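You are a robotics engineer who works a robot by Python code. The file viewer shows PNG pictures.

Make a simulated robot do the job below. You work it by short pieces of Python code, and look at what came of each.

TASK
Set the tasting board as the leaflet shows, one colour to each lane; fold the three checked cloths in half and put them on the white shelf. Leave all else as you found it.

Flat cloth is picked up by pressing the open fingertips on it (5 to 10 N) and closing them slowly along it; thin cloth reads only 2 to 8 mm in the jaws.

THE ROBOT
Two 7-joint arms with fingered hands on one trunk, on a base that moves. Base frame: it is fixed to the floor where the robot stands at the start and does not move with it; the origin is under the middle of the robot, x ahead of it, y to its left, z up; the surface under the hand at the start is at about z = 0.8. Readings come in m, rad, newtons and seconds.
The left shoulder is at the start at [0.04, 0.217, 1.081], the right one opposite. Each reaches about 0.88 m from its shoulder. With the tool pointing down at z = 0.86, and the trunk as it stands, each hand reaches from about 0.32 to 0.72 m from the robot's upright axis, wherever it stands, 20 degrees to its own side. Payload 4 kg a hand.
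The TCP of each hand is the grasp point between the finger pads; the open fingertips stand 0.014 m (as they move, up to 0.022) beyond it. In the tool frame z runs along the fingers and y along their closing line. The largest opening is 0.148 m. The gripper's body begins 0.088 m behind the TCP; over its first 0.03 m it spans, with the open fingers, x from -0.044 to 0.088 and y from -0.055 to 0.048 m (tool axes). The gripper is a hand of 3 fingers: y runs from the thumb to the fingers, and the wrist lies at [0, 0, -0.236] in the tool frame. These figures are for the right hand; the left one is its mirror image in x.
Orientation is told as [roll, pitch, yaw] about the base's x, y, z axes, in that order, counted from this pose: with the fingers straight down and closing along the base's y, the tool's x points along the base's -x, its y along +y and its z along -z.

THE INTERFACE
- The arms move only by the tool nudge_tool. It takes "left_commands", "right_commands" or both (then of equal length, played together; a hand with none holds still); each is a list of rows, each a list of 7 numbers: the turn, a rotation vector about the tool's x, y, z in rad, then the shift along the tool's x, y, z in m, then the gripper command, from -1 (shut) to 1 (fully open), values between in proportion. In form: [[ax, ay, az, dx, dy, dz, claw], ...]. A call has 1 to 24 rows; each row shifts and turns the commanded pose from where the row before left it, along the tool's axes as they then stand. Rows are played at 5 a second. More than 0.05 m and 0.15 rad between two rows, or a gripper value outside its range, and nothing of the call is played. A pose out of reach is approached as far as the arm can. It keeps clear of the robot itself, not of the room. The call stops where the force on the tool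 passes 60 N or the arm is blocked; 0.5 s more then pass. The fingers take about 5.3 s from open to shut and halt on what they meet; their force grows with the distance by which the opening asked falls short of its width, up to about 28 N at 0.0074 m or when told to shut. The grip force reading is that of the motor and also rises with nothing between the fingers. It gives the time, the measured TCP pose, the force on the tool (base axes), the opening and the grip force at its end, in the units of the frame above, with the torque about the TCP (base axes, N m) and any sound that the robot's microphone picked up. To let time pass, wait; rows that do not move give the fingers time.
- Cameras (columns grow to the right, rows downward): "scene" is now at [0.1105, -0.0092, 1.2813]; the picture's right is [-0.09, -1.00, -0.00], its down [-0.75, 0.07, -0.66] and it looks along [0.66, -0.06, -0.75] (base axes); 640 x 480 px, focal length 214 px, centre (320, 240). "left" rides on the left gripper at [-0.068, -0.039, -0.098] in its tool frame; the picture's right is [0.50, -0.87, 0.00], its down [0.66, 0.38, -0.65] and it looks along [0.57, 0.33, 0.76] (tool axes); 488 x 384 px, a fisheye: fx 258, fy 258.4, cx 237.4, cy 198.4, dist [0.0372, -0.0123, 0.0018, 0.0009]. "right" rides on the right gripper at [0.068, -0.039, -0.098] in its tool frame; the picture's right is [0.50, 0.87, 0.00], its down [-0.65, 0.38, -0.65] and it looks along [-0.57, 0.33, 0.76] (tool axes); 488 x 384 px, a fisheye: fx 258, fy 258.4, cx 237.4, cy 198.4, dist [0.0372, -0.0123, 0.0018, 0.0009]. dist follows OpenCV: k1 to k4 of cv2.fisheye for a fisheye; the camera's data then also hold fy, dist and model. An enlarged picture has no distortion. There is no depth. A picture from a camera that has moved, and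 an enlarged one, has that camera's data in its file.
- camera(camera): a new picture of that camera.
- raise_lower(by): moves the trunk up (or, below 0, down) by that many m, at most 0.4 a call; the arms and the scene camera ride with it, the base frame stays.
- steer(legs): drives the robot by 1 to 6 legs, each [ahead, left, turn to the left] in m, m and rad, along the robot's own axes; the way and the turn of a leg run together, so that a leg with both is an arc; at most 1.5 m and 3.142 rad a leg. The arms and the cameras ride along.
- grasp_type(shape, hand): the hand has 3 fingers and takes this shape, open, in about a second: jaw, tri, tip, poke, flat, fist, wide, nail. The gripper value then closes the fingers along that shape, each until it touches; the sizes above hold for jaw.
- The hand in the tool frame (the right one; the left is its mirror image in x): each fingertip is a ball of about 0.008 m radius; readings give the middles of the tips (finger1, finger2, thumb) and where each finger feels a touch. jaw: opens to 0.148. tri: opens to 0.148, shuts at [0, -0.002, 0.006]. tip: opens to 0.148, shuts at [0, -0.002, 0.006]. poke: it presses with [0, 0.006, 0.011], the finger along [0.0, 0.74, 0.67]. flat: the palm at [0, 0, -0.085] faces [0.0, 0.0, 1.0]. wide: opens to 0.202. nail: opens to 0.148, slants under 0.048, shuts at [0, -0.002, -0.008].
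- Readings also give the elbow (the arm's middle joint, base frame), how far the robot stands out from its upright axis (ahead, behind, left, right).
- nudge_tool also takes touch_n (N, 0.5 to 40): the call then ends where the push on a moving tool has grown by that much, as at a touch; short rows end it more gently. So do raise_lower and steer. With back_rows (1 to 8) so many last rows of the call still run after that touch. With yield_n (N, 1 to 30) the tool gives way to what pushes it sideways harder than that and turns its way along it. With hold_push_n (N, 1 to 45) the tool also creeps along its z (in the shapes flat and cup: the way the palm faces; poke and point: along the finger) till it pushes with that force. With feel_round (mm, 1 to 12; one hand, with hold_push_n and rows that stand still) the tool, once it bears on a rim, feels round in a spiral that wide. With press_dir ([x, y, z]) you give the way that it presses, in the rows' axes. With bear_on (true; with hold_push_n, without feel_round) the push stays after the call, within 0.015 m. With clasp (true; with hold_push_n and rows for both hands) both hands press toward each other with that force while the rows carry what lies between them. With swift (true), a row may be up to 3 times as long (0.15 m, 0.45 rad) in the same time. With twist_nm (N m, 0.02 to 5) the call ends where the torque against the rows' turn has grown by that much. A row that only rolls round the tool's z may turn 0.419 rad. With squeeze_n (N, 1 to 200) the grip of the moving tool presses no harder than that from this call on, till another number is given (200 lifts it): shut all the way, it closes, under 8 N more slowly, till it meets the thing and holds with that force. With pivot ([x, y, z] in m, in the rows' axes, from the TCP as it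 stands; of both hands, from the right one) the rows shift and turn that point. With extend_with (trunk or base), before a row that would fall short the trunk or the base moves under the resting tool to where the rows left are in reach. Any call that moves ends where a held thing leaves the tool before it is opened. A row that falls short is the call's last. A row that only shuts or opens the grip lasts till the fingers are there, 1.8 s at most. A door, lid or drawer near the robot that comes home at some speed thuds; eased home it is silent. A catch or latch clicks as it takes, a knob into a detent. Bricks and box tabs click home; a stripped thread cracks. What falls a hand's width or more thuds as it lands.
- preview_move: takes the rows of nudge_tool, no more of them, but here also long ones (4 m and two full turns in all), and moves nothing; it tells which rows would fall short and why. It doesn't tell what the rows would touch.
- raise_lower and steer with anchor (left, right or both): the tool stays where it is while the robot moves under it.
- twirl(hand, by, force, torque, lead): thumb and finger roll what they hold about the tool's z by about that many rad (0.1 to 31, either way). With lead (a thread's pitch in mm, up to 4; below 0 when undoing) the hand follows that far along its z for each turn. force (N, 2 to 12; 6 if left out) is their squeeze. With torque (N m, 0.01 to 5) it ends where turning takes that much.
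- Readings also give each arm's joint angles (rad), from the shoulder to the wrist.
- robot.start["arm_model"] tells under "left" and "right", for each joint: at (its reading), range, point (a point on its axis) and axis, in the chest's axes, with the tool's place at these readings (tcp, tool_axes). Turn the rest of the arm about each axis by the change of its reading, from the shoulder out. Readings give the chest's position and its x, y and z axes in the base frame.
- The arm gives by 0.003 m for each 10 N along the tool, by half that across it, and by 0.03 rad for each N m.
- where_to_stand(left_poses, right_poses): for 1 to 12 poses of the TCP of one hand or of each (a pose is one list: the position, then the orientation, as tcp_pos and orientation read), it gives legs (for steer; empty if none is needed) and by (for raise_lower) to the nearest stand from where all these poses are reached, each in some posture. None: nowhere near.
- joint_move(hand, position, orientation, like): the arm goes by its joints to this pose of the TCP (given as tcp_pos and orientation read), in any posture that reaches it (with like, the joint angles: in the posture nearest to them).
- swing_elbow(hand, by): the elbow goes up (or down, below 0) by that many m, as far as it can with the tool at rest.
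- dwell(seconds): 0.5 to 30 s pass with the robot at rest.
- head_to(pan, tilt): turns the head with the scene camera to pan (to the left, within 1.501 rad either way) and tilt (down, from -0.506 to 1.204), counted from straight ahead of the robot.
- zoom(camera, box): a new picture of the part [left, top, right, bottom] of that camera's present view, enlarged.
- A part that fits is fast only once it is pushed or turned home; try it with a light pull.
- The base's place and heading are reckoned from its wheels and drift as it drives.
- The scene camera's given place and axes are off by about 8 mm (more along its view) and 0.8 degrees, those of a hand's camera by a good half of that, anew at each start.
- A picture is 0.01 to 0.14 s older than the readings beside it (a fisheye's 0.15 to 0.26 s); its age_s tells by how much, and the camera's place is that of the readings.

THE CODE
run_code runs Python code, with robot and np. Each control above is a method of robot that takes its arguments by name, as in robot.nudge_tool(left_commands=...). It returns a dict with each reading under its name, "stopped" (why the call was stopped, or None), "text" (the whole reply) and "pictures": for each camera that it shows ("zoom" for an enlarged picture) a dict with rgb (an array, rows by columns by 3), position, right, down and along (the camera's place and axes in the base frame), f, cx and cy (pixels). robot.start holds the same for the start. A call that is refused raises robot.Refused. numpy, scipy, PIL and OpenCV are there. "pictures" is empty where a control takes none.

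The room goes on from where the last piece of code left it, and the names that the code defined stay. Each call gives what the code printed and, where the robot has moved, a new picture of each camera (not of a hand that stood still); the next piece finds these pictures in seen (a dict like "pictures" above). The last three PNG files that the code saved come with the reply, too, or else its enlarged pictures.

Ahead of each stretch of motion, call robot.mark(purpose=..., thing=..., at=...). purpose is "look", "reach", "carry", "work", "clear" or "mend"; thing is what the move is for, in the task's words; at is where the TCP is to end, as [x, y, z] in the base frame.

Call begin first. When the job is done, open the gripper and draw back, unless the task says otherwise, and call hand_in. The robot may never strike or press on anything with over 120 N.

Request:
begin()

```text
The code runs in /workdir/runs/start0.
t: 0.0
left_tcp_pos: [0.3832, -0.0026, 0.9505]
left_orientation: [0.002, 0.0, 0.0]
left_contact_force: [0.0, 0.0, 0.0]
left_wrist_torque: [0.0, 0.0, 0.0]
left_width: 0.148
left_gripper_force: 0.0
left_shape: jaw
left_fingertips: [[-0.0716, 0.0408, 0.0063], [0.0708, 0.0412, 0.0065], [-0.0001, -0.0812, 0.0059]]
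left_joint angles: [1.88, 0.251, -1.573, 1.951, -1.859, 1.855, -0.464]
left_elbow: [0.384, 0.278, 1.191]
right_tcp_pos: [0.3567, -0.2789, 0.9957]
right_orientation: [0.002, 0.002, -0.003]
right_contact_force: [0.0, 0.0, 0.0]
right_wrist_torque: [0.0, 0.0, 0.0]
right_width: 0.148
right_gripper_force: 0.1
right_shape: jaw
right_fingertips: [[0.0711, 0.0408, 0.0058], [-0.0708, 0.0411, 0.0066], [-0.0002, -0.0815, 0.007]]
right_joint angles: [1.719, 1.023, -1.175, 2.204, -2.171, 2.508, 1.854]
right_elbow: [0.25, -0.514, 1.125]
trunk travel left (down, up): [-0.251, 0.255]
robot x, y, heading: [-0.0018, -0.0004, -0.0]
stands out: [0.48, 0.28, 0.33, 0.59]
chest position: [0.0045, -0.0015, 1.0804]
chest axes: [[1.0, 0.0, -0.0041], [0.0, 1.0, 0.0014], [0.0041, -0.0014, 1.0]]
head pan, tilt: [-0.087, 0.843]
at 0 s; pictures: scene, right, left
```

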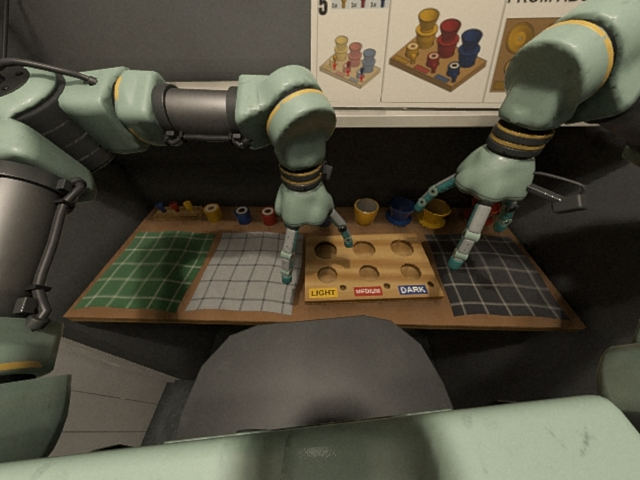

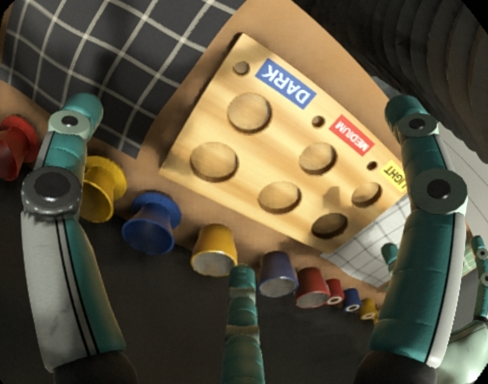

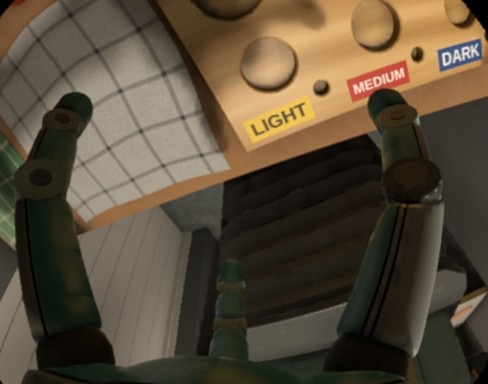

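```python
import numpy as np, cv2, json
from PIL import Image
def save(p,name):
    Image.fromarray(p['rgb'] if isinstance(p,dict) else p).save(name)
print(robot.start.keys())
for k,v in robot.start['pictures'].items():
    print(k,{a:b for a,b in v.items() if a!='rgb'})
r=robot.zoom(camera='scene',box=[300,0,620,160]); save(r['pictures']['zoom'],'a.png')
print(r['text']); print({a:b for a,b in r['pictures']['zoom'].items() if a!='rgb'}, r['pictures']['zoom']['rgb'].shape)
r=robot.zoom(camera='scene',box=[130,170,300,290]); save(r['pictures']['zoom'],'b.png')
r=robot.zoom(camera='scene',box=[290,170,520,320]); save(r['pictures']['zoom'],'c.png')
print(robot.start['arm_model'])
```

```text
dict_keys(['stopped', 'text', 't', 'left_tcp_pos', 'left_orientation', 'left_contact_force', 'left_wrist_torque', 'left_width', 'left_gripper_force', 'left_shape', 'left_fingertips', 'left_joint angles', 'left_elbow', 'right_tcp_pos', 'right_orientation', 'right_contact_force', 'right_wrist_torque', 'right_width', 'right_gripper_force', 'right_shape', 'right_fingertips', 'right_joint angles', 'right_elbow', 'trunk travel left (down, up)', 'robot x, y, heading', 'stands out', 'chest position', 'chest axes', 'head pan, tilt', 'pictures', 'arm_model'])
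scene {'position': array([ 0.1105, -0.0092,  1.2813]), 'right': array([-0.0869, -0.9962, -0.001 ]), 'down': array([-0.7463,  0.0657, -0.6624]), 'along': array([ 0.6599, -0.0568, -0.7492]), 'f': 214.5, 'cx': 320.0, 'cy': 240.0, 'age_s': 0.046}
right {'position': array([ 0.2878, -0.3189,  1.0927]), 'right': array([-0.4978,  0.8673,  0.0021]), 'down': array([0.657 , 0.3755, 0.6537]), 'along': array([ 0.5663,  0.3268, -0.7568]), 'f': 258.0, 'cx': 237.4, 'cy': 198.4, 'fy': 258.4, 'dist': array([ 0.0372, -0.0123,  0.0018,  0.0009]), 'model': 'fisheye', 'age_s': 0.19}
left {'position': array([ 0.4511, -0.0416,  1.0486]), 'right': array([-0.499 , -0.8666, -0.0017]), 'down': array([-0.6559,  0.3764,  0.6544]), 'along': array([-0.5665,  0.3277, -0.7562]), 'f': 258.0, 'cx': 237.4, 'cy': 198.4, 'fy': 258.4, 'dist': array([ 0.0372, -0.0123,  0.0018,  0.0009]), 'model': 'fisheye', 'age_s': 0.216}
2.00 times; it has an f, cx and cy of its own
{'position': array([ 0.1105, -0.0092,  1.2813]), 'right': array([-0.0869, -0.9962, -0.001 ]), 'down': array([-0.7463,  0.0657, -0.6624]), 'along': array([ 0.6599, -0.0568, -0.7492]), 'f': 428.9, 'cx': 40.0, 'cy': 480.0, 'age_s': 0.046} (480, 640, 3)
{'left': {'at': [1.87902, 0.25063, -1.57184, 1.95198, -1.85808, 1.85528, -0.46391], 'range': [[-1.15192, 2.96706], [-0.40143, 2.56563], [-2.56563, 2.56563], [0.03491, 2.51327], [-2.86234, 2.86234], [-2.86234, 2.86234], [-3.00197, 3.00197]], 'point': [[0.0356, 0.1479, 0.0008], [0.0356, 0.218, 0.0007], [0.1366, 0.2452, 0.0333], [0.3794, 0.2796, 0.1116], [0.3967, 0.1876, 0.1172], [0.3734, 0.0003, 0.1097], [0.3738, 0.0002, 0.0547]], 'axis': [[0.0, -1.0, 0.0014], [-0.3073, 0.0013, 0.9516], [-0.9219, -0.2484, -0.2973], [0.307, -0.0004, -0.9517], [0.1237, 0.9915, 0.0395], [0.7702, 0.3882, 0.5061], [-0.0083, 0.0012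, 1.0]], 'slides': [False, False, False, False, False, False, False], 'tcp': [0.3753, 0.0, -0.1259], 'tool_axes': [[-1.0, -0.0002, -0.0083], [-0.0002, 1.0, -0.0012], [0.0083, -0.0012, -1.0]]}, 'right': {'at': [1.72002, 1.02206, -1.17478, 2.20505, -2.17206, 2.50856, 1.85406], 'range': [[-1.15192, 2.96706], [-0.40143, 2.56563], [-2.56563, 2.56563], [0.03491, 2.51327], [-2.86234, 2.86234], [-2.86234, 2.86234], [-3.00197, 3.00197]], 'point': [[0.0355, -0.1449, 0.0012], [0.0355, -0.2151, 0.0013], [0.092, -0.3086, 0.0101], [0.2455, -0.5122, 0.0458], [0.2951, -0.4448, 0.0883], [0.3468, -0.276, 0.1555], [0.3472, -0.276, 0.1005]], 'axis': [[0.0, -1.0, 0.0014], [0.1527, -0.0013, -0.9883], [0.5155, -0.853, 0.0808], [-0.4661, -0.2, 0.8618], [0.2737, 0.8937, 0.3554], [-0.2356, 0.8317, -0.5027], [0.0072, -0.001, -1.0]], 'slides': [False, False, False, False, False, False, False], 'tcp': [0.3485, -0.2762, -0.0802], 'tool_axes': [[-1.0, 0.0033, -0.0073], [0.0033, 1.0, -0.001], [0.0072, -0.001, -1.0]]}}
at 0 s; pictures: a.png, b.png, c.png
```

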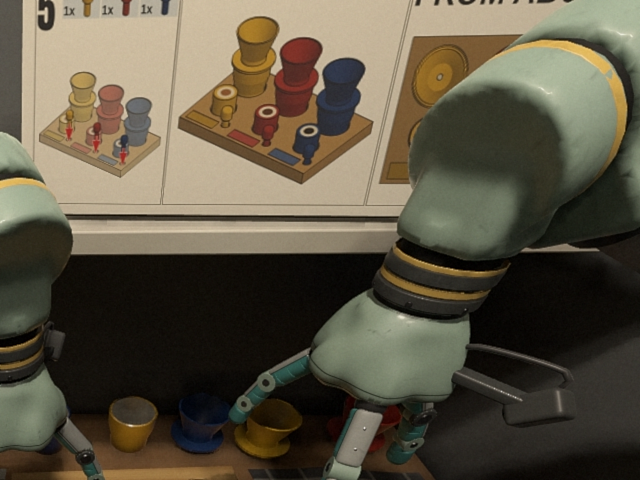

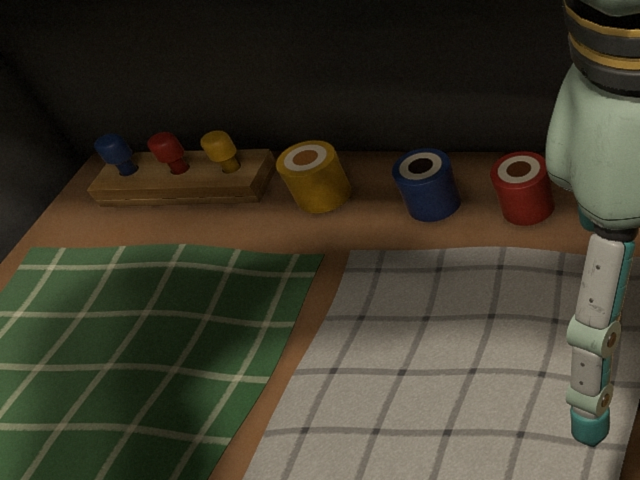

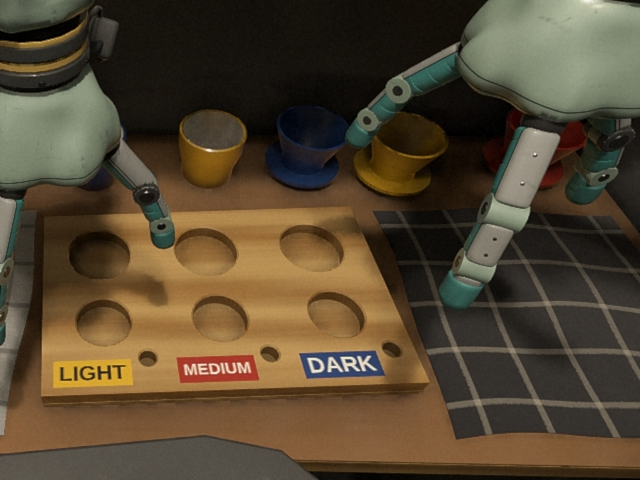

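```python
robot.mark(purpose='look',thing='leaflet and white shelf',at=[0.3567,-0.2789,0.9957])
r=robot.head_to(pan=-0.2,tilt=0.1)
print(r['text'])
p=robot.camera(camera='scene')['pictures']['scene']
print({a:b for a,b in p.items() if a!='rgb'})
save(p,'a.png')
```

```text
t: 1.5
left_tcp_pos: [0.3834, -0.0025, 0.9503]
left_orientation: [0.002, 0.002, 0.0]
left_contact_force: [0.0, 0.1, 0.1]
left_wrist_torque: [-0.02, 0.0, 0.0]
left_width: 0.148
left_gripper_force: 0.1
left_shape: jaw
left_fingertips: [[-0.0716, 0.0408, 0.0063], [0.0708, 0.0412, 0.0065], [-0.0001, -0.0812, 0.0059]]
left_joint angles: [1.88, 0.25, -1.573, 1.951, -1.857, 1.855, -0.466]
left_elbow: [0.384, 0.278, 1.191]
right_tcp_pos: [0.357, -0.279, 0.9953]
right_orientation: [0.003, 0.002, -0.003]
right_contact_force: [-0.2, -0.1, -0.2]
right_wrist_torque: [0.02, -0.05, 0.0]
right_width: 0.148
right_gripper_force: 0.0
right_shape: jaw
right_fingertips: [[0.0711, 0.0408, 0.0058], [-0.0708, 0.0411, 0.0066], [-0.0002, -0.0815, 0.007]]
right_joint angles: [1.719, 1.023, -1.175, 2.204, -2.171, 2.508, 1.854]
right_elbow: [0.25, -0.514, 1.124]
trunk travel left (down, up): [-0.251, 0.255]
robot x, y, heading: [-0.0018, -0.0004, -0.0]
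stands out: [0.48, 0.28, 0.33, 0.59]
chest position: [0.0045, -0.0015, 1.0804]
chest axes: [[1.0, 0.0, -0.0041], [0.0, 1.0, 0.0014], [0.0041, -0.0014, 1.0]]
head pan, tilt: [-0.199, 0.099]
{'position': array([ 0.1261, -0.0222,  1.3544]), 'right': array([-1.983e-01, -9.801e-01, -5.000e-04]), 'down': array([-0.1018,  0.0211, -0.9946]), 'along': array([ 0.9748, -0.1971, -0.104 ]), 'f': 214.5, 'cx': 320.0, 'cy': 240.0, 'age_s': 0.042}
at 2 s; pictures: scene, a.png
```

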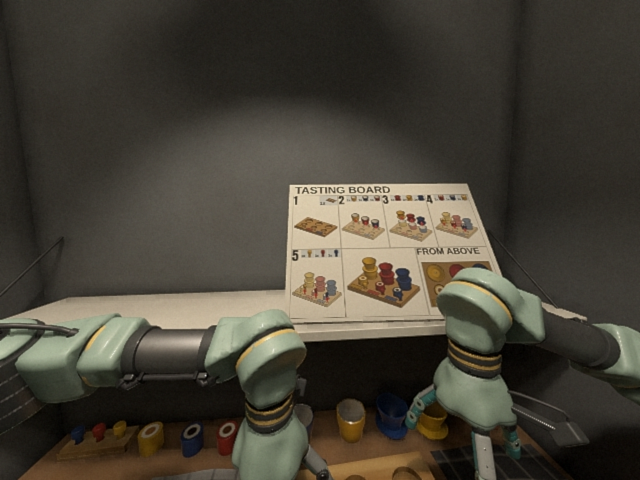

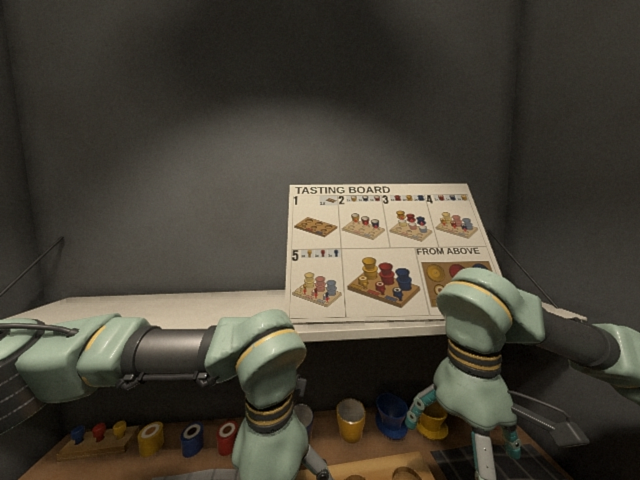

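```python
shots={}
def Z(cam,box,name=None):
    p=robot.zoom(camera=cam,box=[float(b) for b in box])['pictures']['zoom']
    if name: save(p,name)
    return p
shots['up_full']=robot.camera(camera='scene')['pictures']['scene']
Z('scene',[285,180,391,260],'a.png')
Z('scene',[378,180,484,260],'b.png')
Z('scene',[285,240,425,330],'c.png')
```

```text
at 2 s; pictures: a.png, b.png, c.png
```

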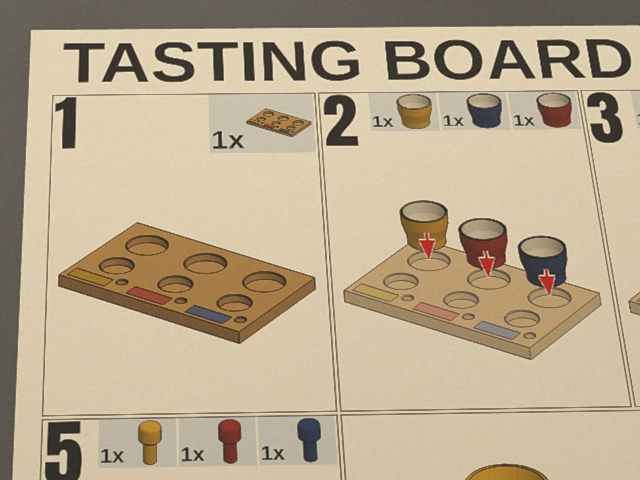

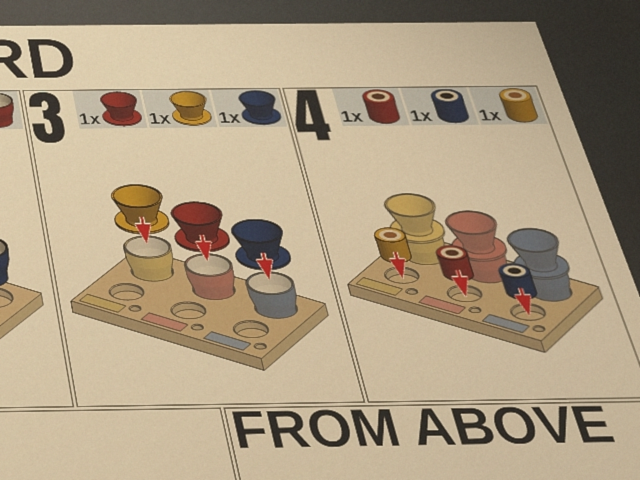

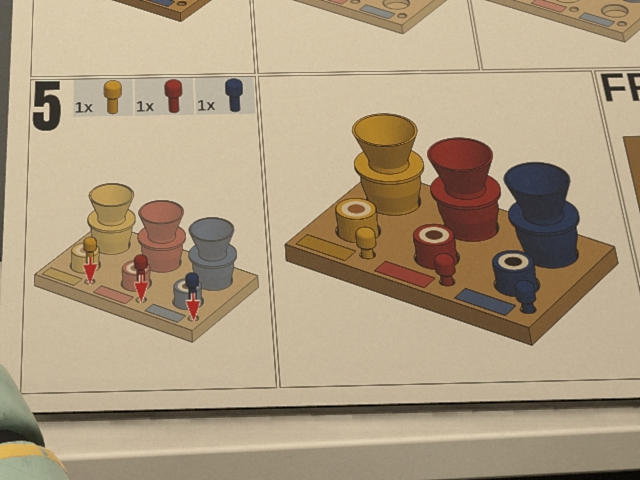

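```python
from scipy.spatial.transform import Rotation as Rot
def ray(p,u,v):
    if p.get('model')=='fisheye':
        x=(u-p['cx'])/p['f']; y=(v-p['cy'])/p['fy']
        td=np.hypot(x,y); th=td; k=p['dist']
        for _ in range(20):
            th=td/(1+k[0]*th**2+k[1]*th**4+k[2]*th**6+k[3]*th**8)
        s=np.sin(th)/max(td,1e-9)
        d=np.array([x*s,y*s,np.cos(th)])
    else:
        d=np.array([(u-p['cx'])/p['f'],(v-p['cy'])/p['f'],1.0])
    w=d[0]*np.array(p['right'])+d[1]*np.array(p['down'])+d[2]*np.array(p['along'])
    return np.array(p['position'],float),w/np.linalg.norm(w)
def onz(p,u,v,z):
    o,d=ray(p,u,v); return o+d*(z-o[2])/d[2]
def proj(p,X):
    X=np.atleast_2d(X)-np.array(p['position'])
    x=X@np.array(p['right']);y=X@np.array(p['down']);z=X@np.array(p['along'])
    if p.get('model')=='fisheye':
        r=np.hypot(x,y); th=np.arctan2(r,z);k=p['dist']
        td=th*(1+k[0]*th**2+k[1]*th**4+k[2]*th**6+k[3]*th**8)
        return np.stack([p['cx']+p['f']*td*x/np.maximum(r,1e-9),p['cy']+p['fy']*td*y/np.maximum(r,1e-9)],-1).squeeze()
    return np.stack([p['cx']+p['f']*x/z,p['cy']+p['f']*y/z],-1).squeeze()
def tri(*obs):
    A=np.zeros((3,3));b=np.zeros(3);L=[]
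    for p,u,v in obs:
        o,d=ray(p,u,v);M=np.eye(3)-np.outer(d,d);A+=M;b+=M@o;L.append((o,M))
    X=np.linalg.solve(A,b)
    return X,[round(float(np.linalg.norm(M@(X-o))),4) for o,M in L]
np.set_printoptions(precision=4,suppress=True,linewidth=160)
S0=robot.start['pictures']['scene'];R0=robot.start['pictures']['right'];L0=robot.start['pictures']['left']
S1=shots['up_full']
print('LIGHT',tri((S0,323,292.5),(L0,280,119)))
print('MEDIUM',tri((S0,368,291),(L0,378,80),(R0,352,136)))
print('DARK',tri((S0,413,290),(R0,286,84)))
for n,(u,v) in dict(tabFL=(65,317),tabFR=(585,328),tabBL=(152,205),g1=(137,232),g2=(215,233),g3=(181,310),g4=(82,306),w1=(222,232),w2=(304,233),w3=(293,313),w4=(187,310),d1=(425,234),d2=(511,236),d3=(564,318),d4=(454,315)).items():
    print(n,onz(S0,u,v,0.8))
shots['up_l']=Z('scene',[0,230,200,380],'a.png')
shots['up_r']=Z('scene',[400,230,620,380],'b.png')
shots['up_lo']=Z('scene',[40,380,260,480],'c.png')
```

```text
LIGHT (array([ 0.3486, -0.0322,  0.8264]), [0.0043, 0.0043])
MEDIUM (array([ 0.3389, -0.1348,  0.8255]), [0.0075, 0.0067, 0.0068])
DARK (array([ 0.3265, -0.241 ,  0.84  ]), [0.0028, 0.0028])
tabFL [0.3523 0.5528 0.8   ]
tabFR [ 0.2265 -0.6027  0.8   ]
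tabBL [0.7492 0.5265 0.8   ]
g1 [0.6172 0.5167 0.8   ]
g2 [0.5916 0.2746 0.8   ]
g3 [0.3463 0.2952 0.8   ]
g4 [0.3768 0.5312 0.8   ]
w1 [0.5941 0.254  0.8   ]
w2 [0.5675 0.001  0.8   ]
w3 [0.3164 0.0357 0.8   ]
w4 [0.3451 0.2813 0.8   ]
d1 [ 0.5306 -0.3688  0.8   ]
d2 [ 0.4996 -0.6258  0.8   ]
d3 [ 0.2512 -0.5754  0.8   ]
d4 [ 0.2795 -0.331   0.8   ]
at 2 s; pictures: a.png, b.png, c.png
```

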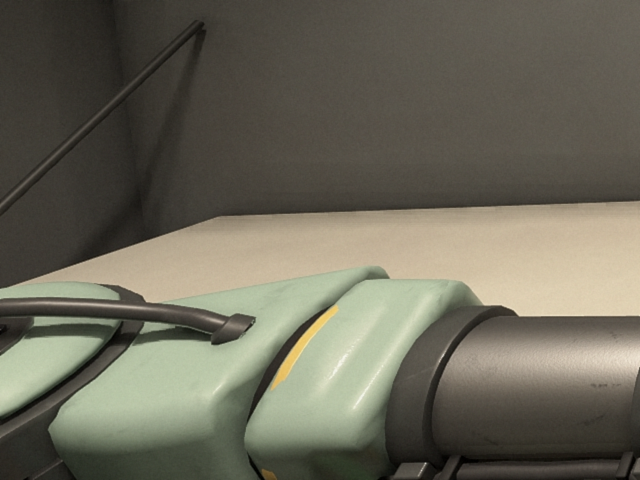

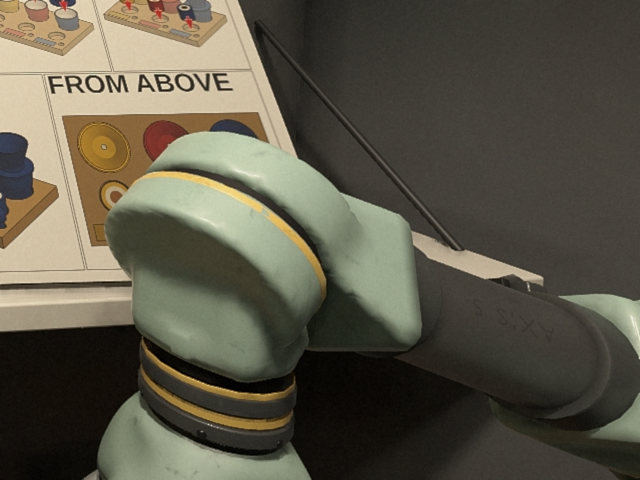

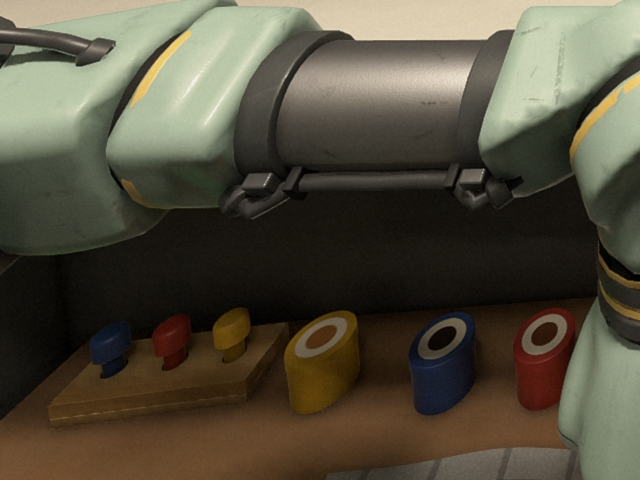

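```python
zl=Z('scene',[280,235,440,355],'a.png')
shots['leaf']=zl
# warp S0 into the orientation of zl, then match
def warp_to(src,dst,shape=(480,640)):
    Rs=np.array([src['right'],src['down'],src['along']]);Rd=np.array([dst['right'],dst['down'],dst['along']])
    Ks=np.array([[src['f'],0,src['cx']],[0,src['f'],src['cy']],[0,0,1]]);Kd=np.array([[dst['f'],0,dst['cx']],[0,dst['f'],dst['cy']],[0,0,1]])
    H=Kd@Rd@Rs.T@np.linalg.inv(Ks)
    q=dict(dst);q['position']=src['position'];q['rgb']=cv2.warpPerspective(src['rgb'],H,shape[::-1],flags=cv2.INTER_CUBIC)
    return q
dst=dict(zl);dst['cy']=zl['cy']+100
w=warp_to(S0,dst);save(w,'b.png')
sift=cv2.SIFT_create()
g1=cv2.cvtColor(cv2.GaussianBlur(zl['rgb'],(0,0),2),cv2.COLOR_RGB2GRAY);g2=cv2.cvtColor(w['rgb'],cv2.COLOR_RGB2GRAY)
k1,d1=sift.detectAndCompute(g1,None);k2,d2=sift.detectAndCompute(g2,None)
ms=[m for m,n in cv2.BFMatcher().knnMatch(d1,d2,k=2) if m.distance<0.7*n.distance]
for m in ms:
    a=k1[m.queryIdx].pt;b=k2[m.trainIdx].pt
    print(np.round(a),np.round(b),tri((zl,*a),(w,*b)))
```

```text
[60. 53.] [229.  51.] (array([ 0.3175, -0.0529,  1.3012]), [0.0293, 0.0293])
[ 84. 232.] [ 96. 175.] (array([ 0.5272, -0.0633,  1.2097]), [0.0022, 0.0022])
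[ 84. 232.] [ 96. 175.] (array([ 0.5272, -0.0633,  1.2097]), [0.0022, 0.0022])
[ 89. 210.] [ 99. 157.] (array([ 0.5367, -0.0668,  1.2175]), [0.0027, 0.0027])
[ 92. 191.] [102. 141.] (array([ 0.5417, -0.0688,  1.2251]), [0.0025, 0.0025])
[ 96. 172.] [105. 123.] (array([ 0.5461, -0.0713,  1.2336]), [0.0028, 0.0028])
[ 99. 226.] [109. 171.] (array([ 0.5305, -0.0706,  1.211 ]), [0.0027, 0.0027])
[101. 190.] [111. 141.] (array([ 0.5441, -0.0739,  1.2247]), [0.0026, 0.0026])
[102. 167.] [111. 119.] (array([ 0.5483, -0.0748,  1.2354]), [0.0028, 0.0028])
[114. 168.] [122. 120.] (array([ 0.5468, -0.0804,  1.2348]), [0.003, 0.003])
[143. 221.] [151. 167.] (array([ 0.528 , -0.0921,  1.2128]), [0.0029, 0.0029])
[156. 269.] [165. 210.] (array([ 0.5138, -0.0957,  1.1939]), [0.0027, 0.0027])
[162. 179.] [169. 131.] (array([ 0.5398, -0.1038,  1.2297]), [0.0031, 0.0031])
[163. 240.] [170. 185.] (array([ 0.5237, -0.101 ,  1.2043]), [0.003, 0.003])
[163. 240.] [170. 185.] (array([ 0.5237, -0.101 ,  1.2043]), [0.003, 0.003])
[176. 252.] [182. 195.] (array([ 0.5163, -0.1055,  1.2006]), [0.0031, 0.0031])
[183. 224.] [190. 170.] (array([ 0.5241, -0.111 ,  1.2115]), [0.003, 0.003])
[185. 203.] [191. 151.] (array([ 0.528 , -0.1128,  1.2205]), [0.0031, 0.0031])
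[185. 203.] [191. 151.] (array([ 0.528 , -0.1128,  1.2205]), [0.0031, 0.0031])
[188. 236.] [195. 181.] (array([ 0.5189, -0.1124,  1.2069]), [0.0031, 0.0031])
[204. 251.] [209. 194.] (array([ 0.5145, -0.1191,  1.2008]), [0.0032, 0.0032])
[238. 210.] [242. 157.] (array([ 0.5187, -0.1368,  1.2183]), [0.0034, 0.0034])
[241. 237.] [246. 180.] (array([ 0.5098, -0.136 ,  1.208 ]), [0.0031, 0.0031])
[281. 211.] [284. 157.] (array([ 0.5153, -0.158 ,  1.2177]), [0.0033, 0.0033])
[289. 194.] [290. 143.] (array([ 0.5188, -0.1626,  1.2247]), [0.0037, 0.0037])
[317. 193.] [317. 142.] (array([ 0.5184, -0.1772,  1.2249]), [0.0037, 0.0037])
[328. 147.] [329. 101.] (array([ 0.5279, -0.1868,  1.2449]), [0.0034, 0.0034])
[333. 140.] [107. 135.] (array([ 0.1949, -0.0364,  1.3035]), [0.036, 0.036])
[340. 194.] [340. 143.] (array([ 0.5156, -0.1882,  1.2241]), [0.0037, 0.0037])
[341. 154.] [341. 107.] (array([ 0.5252, -0.1926,  1.2419]), [0.0038, 0.0038])
[351. 192.] [350. 141.] (array([ 0.5148, -0.1935,  1.2252]), [0.0038, 0.0038])
[358. 236.] [356. 180.] (array([ 0.5008, -0.1913,  1.2077]), [0.004, 0.004])
[384. 145.] [382.  99.] (array([ 0.5224, -0.2144,  1.2458]), [0.0039, 0.0039])
[386. 166.] [385. 118.] (array([ 0.5169, -0.2131,  1.2366]), [0.0037, 0.0037])
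[388. 138.] [450. 111.] (array([ 0.509 , -0.2272,  1.246 ]), [0.0128, 0.0128])
[389. 118.] [386.  74.] (array([ 0.5292, -0.2196,  1.2585]), [0.0039, 0.0039])
[391. 212.] [388. 158.] (array([ 0.503 , -0.2089,  1.218 ]), [0.004, 0.004])
[396. 174.] [394. 125.] (array([ 0.5135, -0.2166,  1.2332]), [0.0038, 0.0038])
[401. 242.] [466. 206.] (array([ 0.482 , -0.2215,  1.2028]), [0.0129, 0.0129])
[409. 196.] [406. 144.] (array([ 0.5069, -0.2207,  1.2241]), [0.0039, 0.0039])
[411. 234.] [408. 178.] (array([ 0.4979, -0.2174,  1.2081]), [0.0038, 0.0038])
[412. 186.] [408. 136.] (array([ 0.5119, -0.2245,  1.2273]), [0.004, 0.004])
[414. 179.] [476. 148.] (array([ 0.4971, -0.2354,  1.2282]), [0.0127, 0.0127])
[418. 215.] [415. 161.] (array([ 0.5007, -0.2225,  1.216 ]), [0.0039, 0.0039])
[425. 131.] [169. 131.] (array([ 0.1769, -0.037 ,  1.3072]), [0.0365, 0.0365])
[431. 261.] [427. 201.] (array([ 0.4875, -0.2224,  1.1983]), [0.0039, 0.0039])
[437. 221.] [432. 166.] (array([ 0.4973, -0.2301,  1.2138]), [0.0041, 0.0041])
[437. 221.] [432. 166.] (array([ 0.4973, -0.2301,  1.2138]), [0.0041, 0.0041])
[444. 238.] [441. 182.] (array([ 0.4948, -0.2333,  1.2062]), [0.0037, 0.0037])
[454. 159.] [450. 111.] (array([ 0.5104, -0.2461,  1.2403]), [0.0039, 0.0039])
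[455. 139.] [450.  94.] (array([ 0.5171, -0.2502,  1.2486]), [0.0042, 0.0042])
[459. 219.] [454. 165.] (array([ 0.4968, -0.2419,  1.2141]), [0.0041, 0.0041])
[461. 235.] [388. 158.] (array([ 0.399 , -0.1701,  1.2405]), [0.017, 0.017])
[463. 165.] [191. 151.] (array([ 0.1776, -0.0397,  1.305 ]), [0.0363, 0.0363])
[463. 197.] [459. 144.] (array([ 0.4986, -0.2449,  1.2244]), [0.004, 0.004])
[469. 177.] [463. 127.] (array([ 0.505 , -0.251 ,  1.2321]), [0.0043, 0.0043])
[471. 257.] [466. 198.] (array([ 0.4852, -0.2421,  1.1994]), [0.004, 0.004])
[472. 266.] [466. 206.] (array([ 0.4831, -0.241 ,  1.196 ]), [0.0041, 0.0041])
[474. 241.] [468. 185.] (array([ 0.4899, -0.2459,  1.2054]), [0.0041, 0.0041])
[474. 241.] [468. 185.] (array([ 0.4899, -0.2459,  1.2054]), [0.0041, 0.0041])
[479. 219.] [406. 144.] (array([ 0.4017, -0.1787,  1.245 ]), [0.0168, 0.0168])
[480. 269.] [475. 209.] (array([ 0.4815, -0.2446,  1.1946]), [0.0038, 0.0038])
[480. 269.] [475. 209.] (array([ 0.4815, -0.2446,  1.1946]), [0.0038, 0.0038])
[481. 283.] [194. 224.] (array([ 0.1875, -0.0453,  1.294 ]), [0.0352, 0.0352])
[481. 283.] [476. 222.] (array([ 0.4783, -0.2434,  1.1891]), [0.004, 0.004])
[482. 258.] [476. 199.] (array([ 0.4836, -0.2465,  1.1991]), [0.004, 0.004])
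[483. 201.] [476. 148.] (array([ 0.4955, -0.2532,  1.2227]), [0.0042, 0.0042])
[495. 252.] [488. 194.] (array([ 0.4844, -0.2537,  1.2013]), [0.0042, 0.0042])
[520. 178.] [228. 158.] (array([ 0.1733, -0.0412,  1.3051]), [0.0364, 0.0364])
[551. 217.] [543. 162.] (array([ 0.4853, -0.2836,  1.2163]), [0.0042, 0.0042])
at 2 s; pictures: a.png, b.png
```

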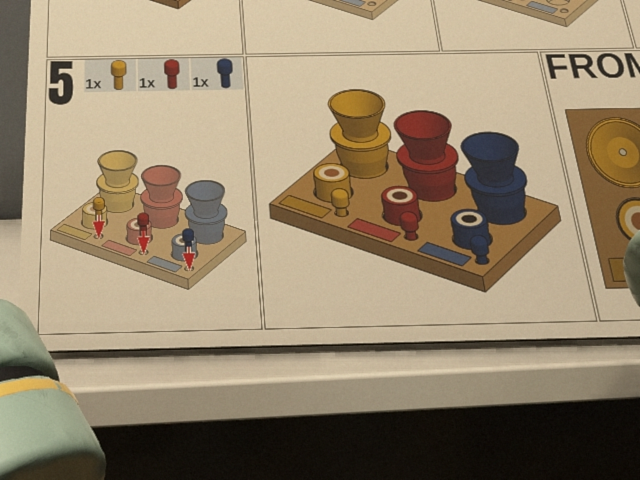

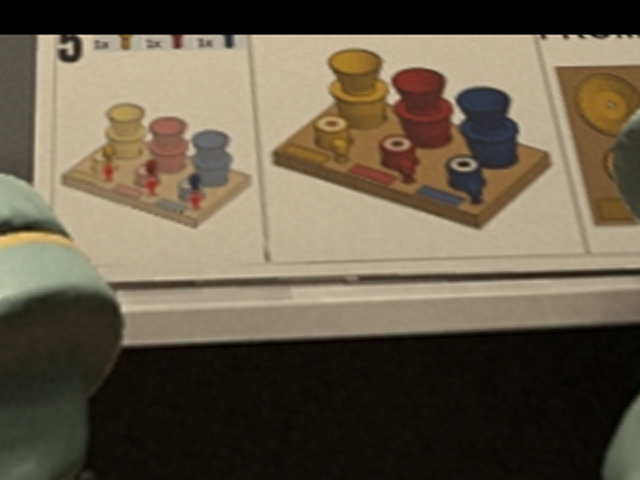

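```python
import time,datetime,pickle
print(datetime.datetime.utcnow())
def tiles(cam,x0,y0,x1,y1,w=160,h=120):
    out=[]
    for y in np.linspace(y0,y1-h,int(np.ceil((y1-y0)/h))):
        for x in np.linspace(x0,x1-w,int(np.ceil((x1-x0)/w))):
            out.append(Z(cam,[x,y,x+w,y+h]))
    return out
t0=time.time()
T1=tiles('scene',0,240,640,480)
print(len(T1),time.time()-t0)
robot.mark(purpose='look',thing='tasting board and its parts',at=[0.357,-0.279,0.995])
r=robot.head_to(pan=-0.1,tilt=0.75)
S2=robot.camera(camera='scene')['pictures']['scene']
T2=tiles('scene',0,0,640,360)
st2=r
print({a:b for a,b in S2.items() if a!='rgb'})
Z('scene',[260,200,420,320],'a.png');Z('scene',[400,200,560,320],'b.png')
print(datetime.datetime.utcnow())
```

```text
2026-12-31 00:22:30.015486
8 3.0885205268859863
{'position': array([ 0.1155, -0.0108,  1.2894]), 'right': array([-0.0999, -0.995 , -0.0009]), 'down': array([-0.6812,  0.0691, -0.7288]), 'along': array([ 0.7252, -0.0722, -0.6847]), 'f': 214.5, 'cx': 320.0, 'cy': 240.0, 'age_s': 0.036}
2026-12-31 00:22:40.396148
at 3 s; pictures: scene, a.png, b.png
```

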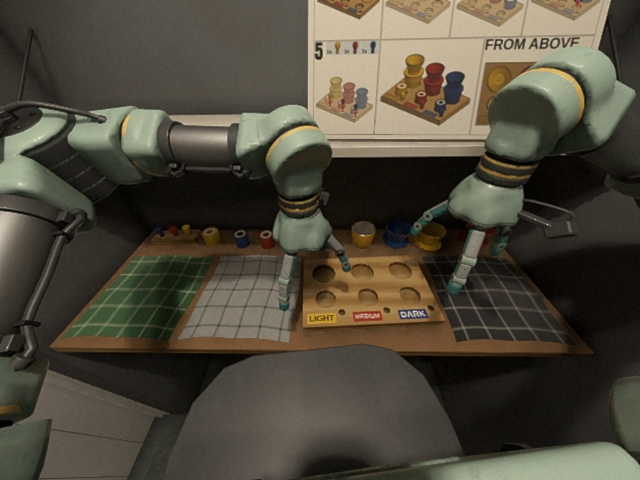

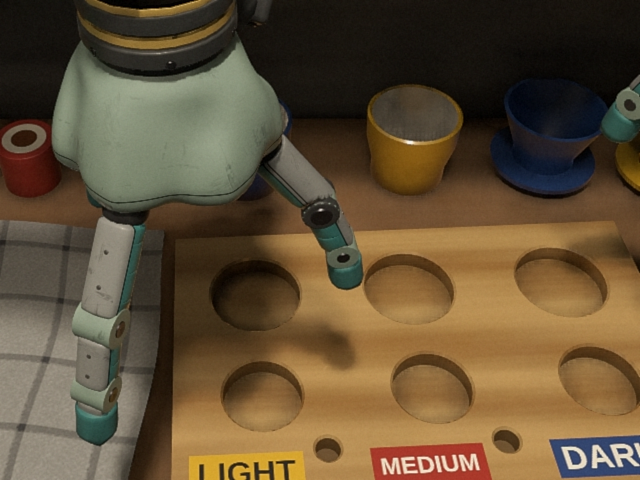

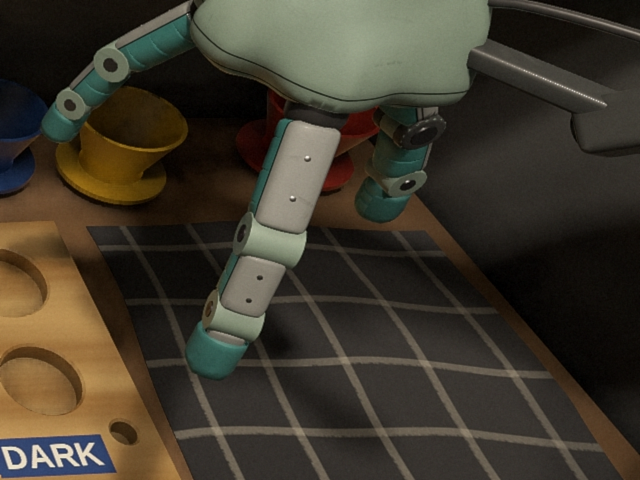

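```python
R00=np.diag([-1.,1,-1])
def Rm(rpy): return Rot.from_euler('xyz',rpy).as_matrix()@R00
def pose(st,h): return np.array(st[h+'_tcp_pos'],float),Rm(st[h+'_orientation'])
def tips(st,h):
    p,R=pose(st,h); return p+np.array(st[h+'_fingertips'])@R.T
def circ(img,p,X,r,col=(255,0,255)):
    o=np.array(p['position']);d=X-o;d/=np.linalg.norm(d);a=np.cross(d,[0,0,1.]);a/=np.linalg.norm(a);b=np.cross(d,a)
    t=np.linspace(0,2*np.pi,40);P=proj(p,X+r*(np.outer(np.cos(t),a)+np.outer(np.sin(t),b)))
    cv2.polylines(img,[(P*16).astype(np.int32)],True,col,1,cv2.LINE_AA,4)
def gam(img,g=0.6): return (255*(img/255.)**g).astype(np.uint8)
R2=robot.camera(camera='right')['pictures']['right'];L2=robot.camera(camera='left')['pictures']['left']
def zoom_at(cam,full,X,w):
    u,v=proj(full,X);H,W=full['rgb'].shape[:2];h=w*H/W
    x0=np.clip(u-w/2,0,W-w);y0=np.clip(v-h/2,0,H-h)
    return Z(cam,[x0,y0,x0+w,y0+h])
TZ={}
for cam,full,h in [('right',R2,'right'),('left',L2,'left')]:
    row=[]
    for i,X in enumerate(tips(st2,h)):
        z=zoom_at(cam,full,X,82);TZ[cam,i]=z
        im=gam(z['rgb']).copy();circ(im,z,X,0.008);row.append(im)
        print(cam,i,z['rgb'].shape,z['f'],z['cx'],z['cy'],proj(z,X))
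    save(np.hstack(row),'a.png' if cam=='right' else 'b.png')
row=[]
for h,i in [('left',1),('left',2),('right',0),('right',1),('right',2)]:
    X=tips(st2,h)[i];z=zoom_at('scene',S2,X,106);TZ['scene',h,i]=z
    im=gam(z['rgb']).copy();circ(im,z,X,0.008);u,v=proj(z,X);print(h,i,u,v);row.append(im[140:340,220:420])
save(np.hstack(row),'c.png')
```

```text
right 0 (488, 488, 3) 930.7 -435.1 611.4 [207.6502 267.7213]
right 1 (488, 488, 3) 1444.2 240.6 -193.4 [243.4064 234.7088]
right 2 (488, 488, 3) 944.0 917.3 615.5 [279.1413 267.5151]
left 0 (488, 488, 3) 923.8 915.8 633.6 [280.1589 268.7671]
left 1 (488, 488, 3) 1448.4 244.8 -181.5 [243.7652 234.9316]
left 2 (488, 488, 3) 932.5 -430.0 624.4 [207.5227 267.9997]
left 1 320.15049618231603 239.99203499795294
left 2 319.7427950761758 239.91129111830884
right 0 319.7071794702581 240.0833585499824
right 1 320.1824270626948 239.92906174088944
right 2 319.825757069593 239.99308261254112
at 3 s; pictures: a.png, b.png, c.png
```

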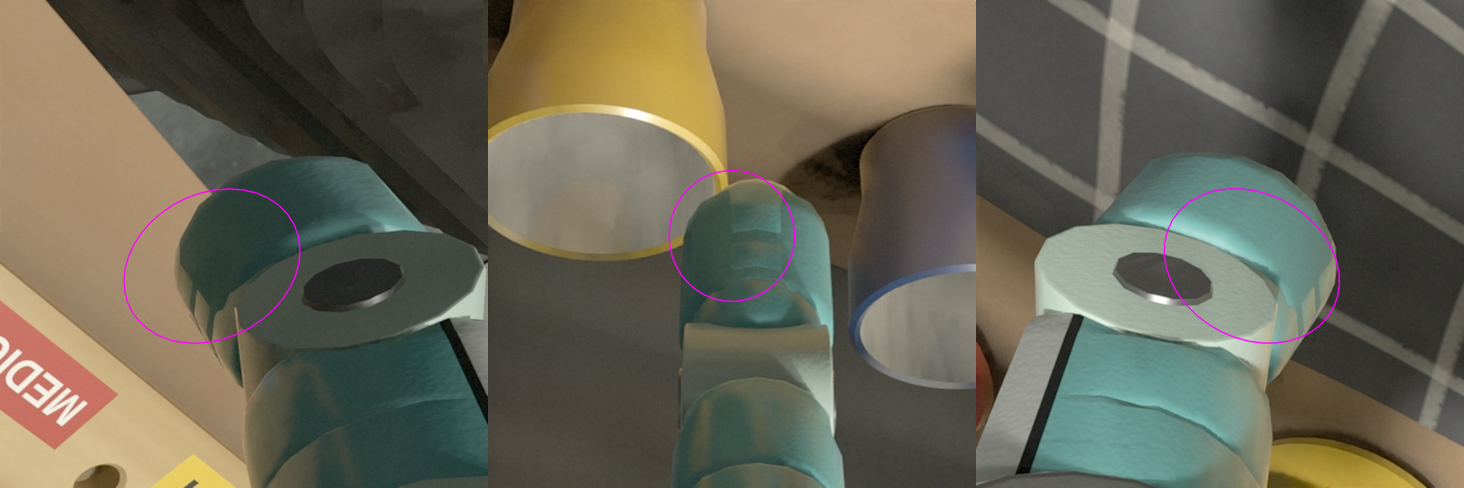

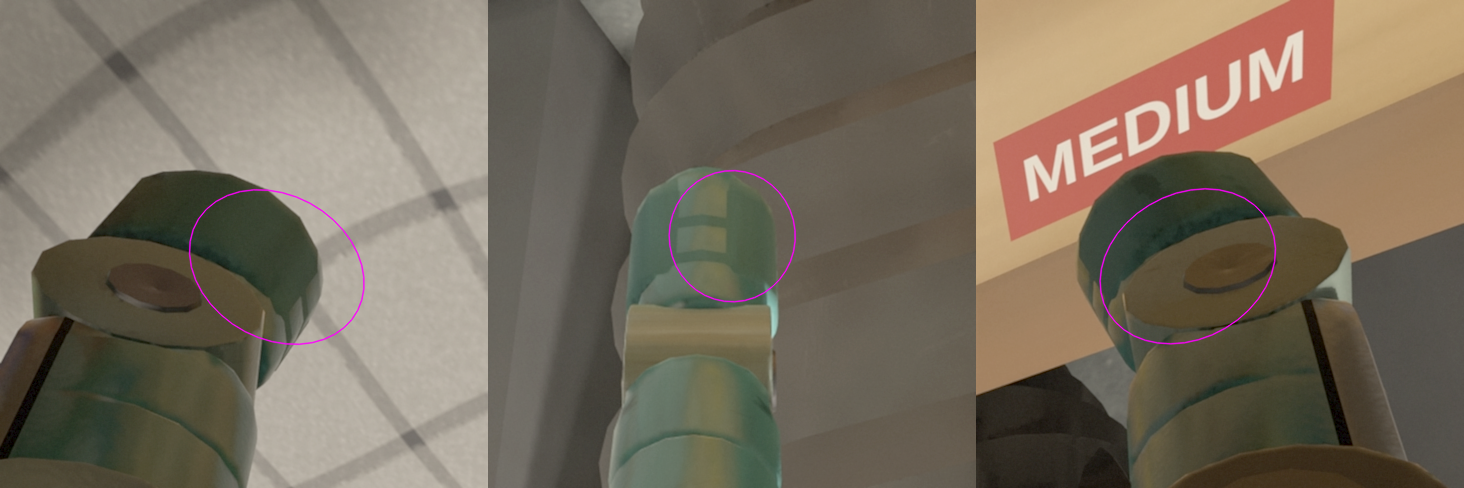

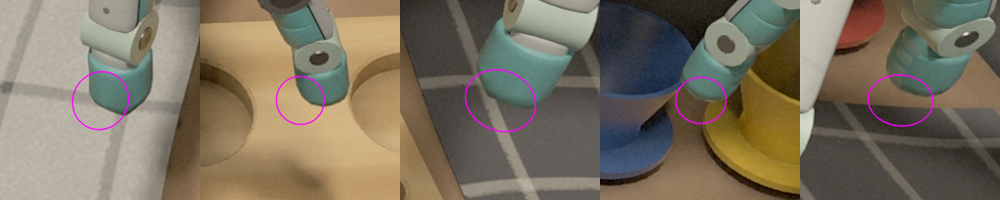

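```python
zs1=Z('scene',[295,265,385,332]);zs2=Z('scene',[360,265,450,332])
save(np.hstack([zs1['rgb'],zs2['rgb']]),'a.png')
zr1=Z('right',[200,20,330,150]);zr2=Z('right',[290,90,420,220])
save(np.hstack([zr1['rgb'],zr2['rgb']]),'b.png')
zl1=Z('left',[215,25,345,155]);zl2=Z('left',[340,0,488,148])
save(np.hstack([zl1['rgb'],zl2['rgb']]),'c.png')
for z in (zs1,zs2,zr1,zr2,zl1,zl2): print(z['rgb'].shape,z['f'],z['cx'],z['cy'],z['along'])
```

```text
(480, 640, 3) 1525.1 177.8 -176.0 [ 0.7252 -0.0722 -0.6847]
(480, 640, 3) 1525.1 -284.4 -176.0 [ 0.7252 -0.0722 -0.6847]
(488, 488, 3) 738.8 143.7 628.0 [ 0.5655  0.3276 -0.757 ]
(488, 488, 3) 706.1 -146.5 396.6 [ 0.5655  0.3276 -0.757 ]
(488, 488, 3) 735.5 90.4 612.6 [-0.5673  0.3284 -0.7553]
(488, 488, 3) 251.9 -52.4 539.9 [-0.5673  0.3284 -0.7553]
at 3 s; pictures: a.png, b.png, c.png
```

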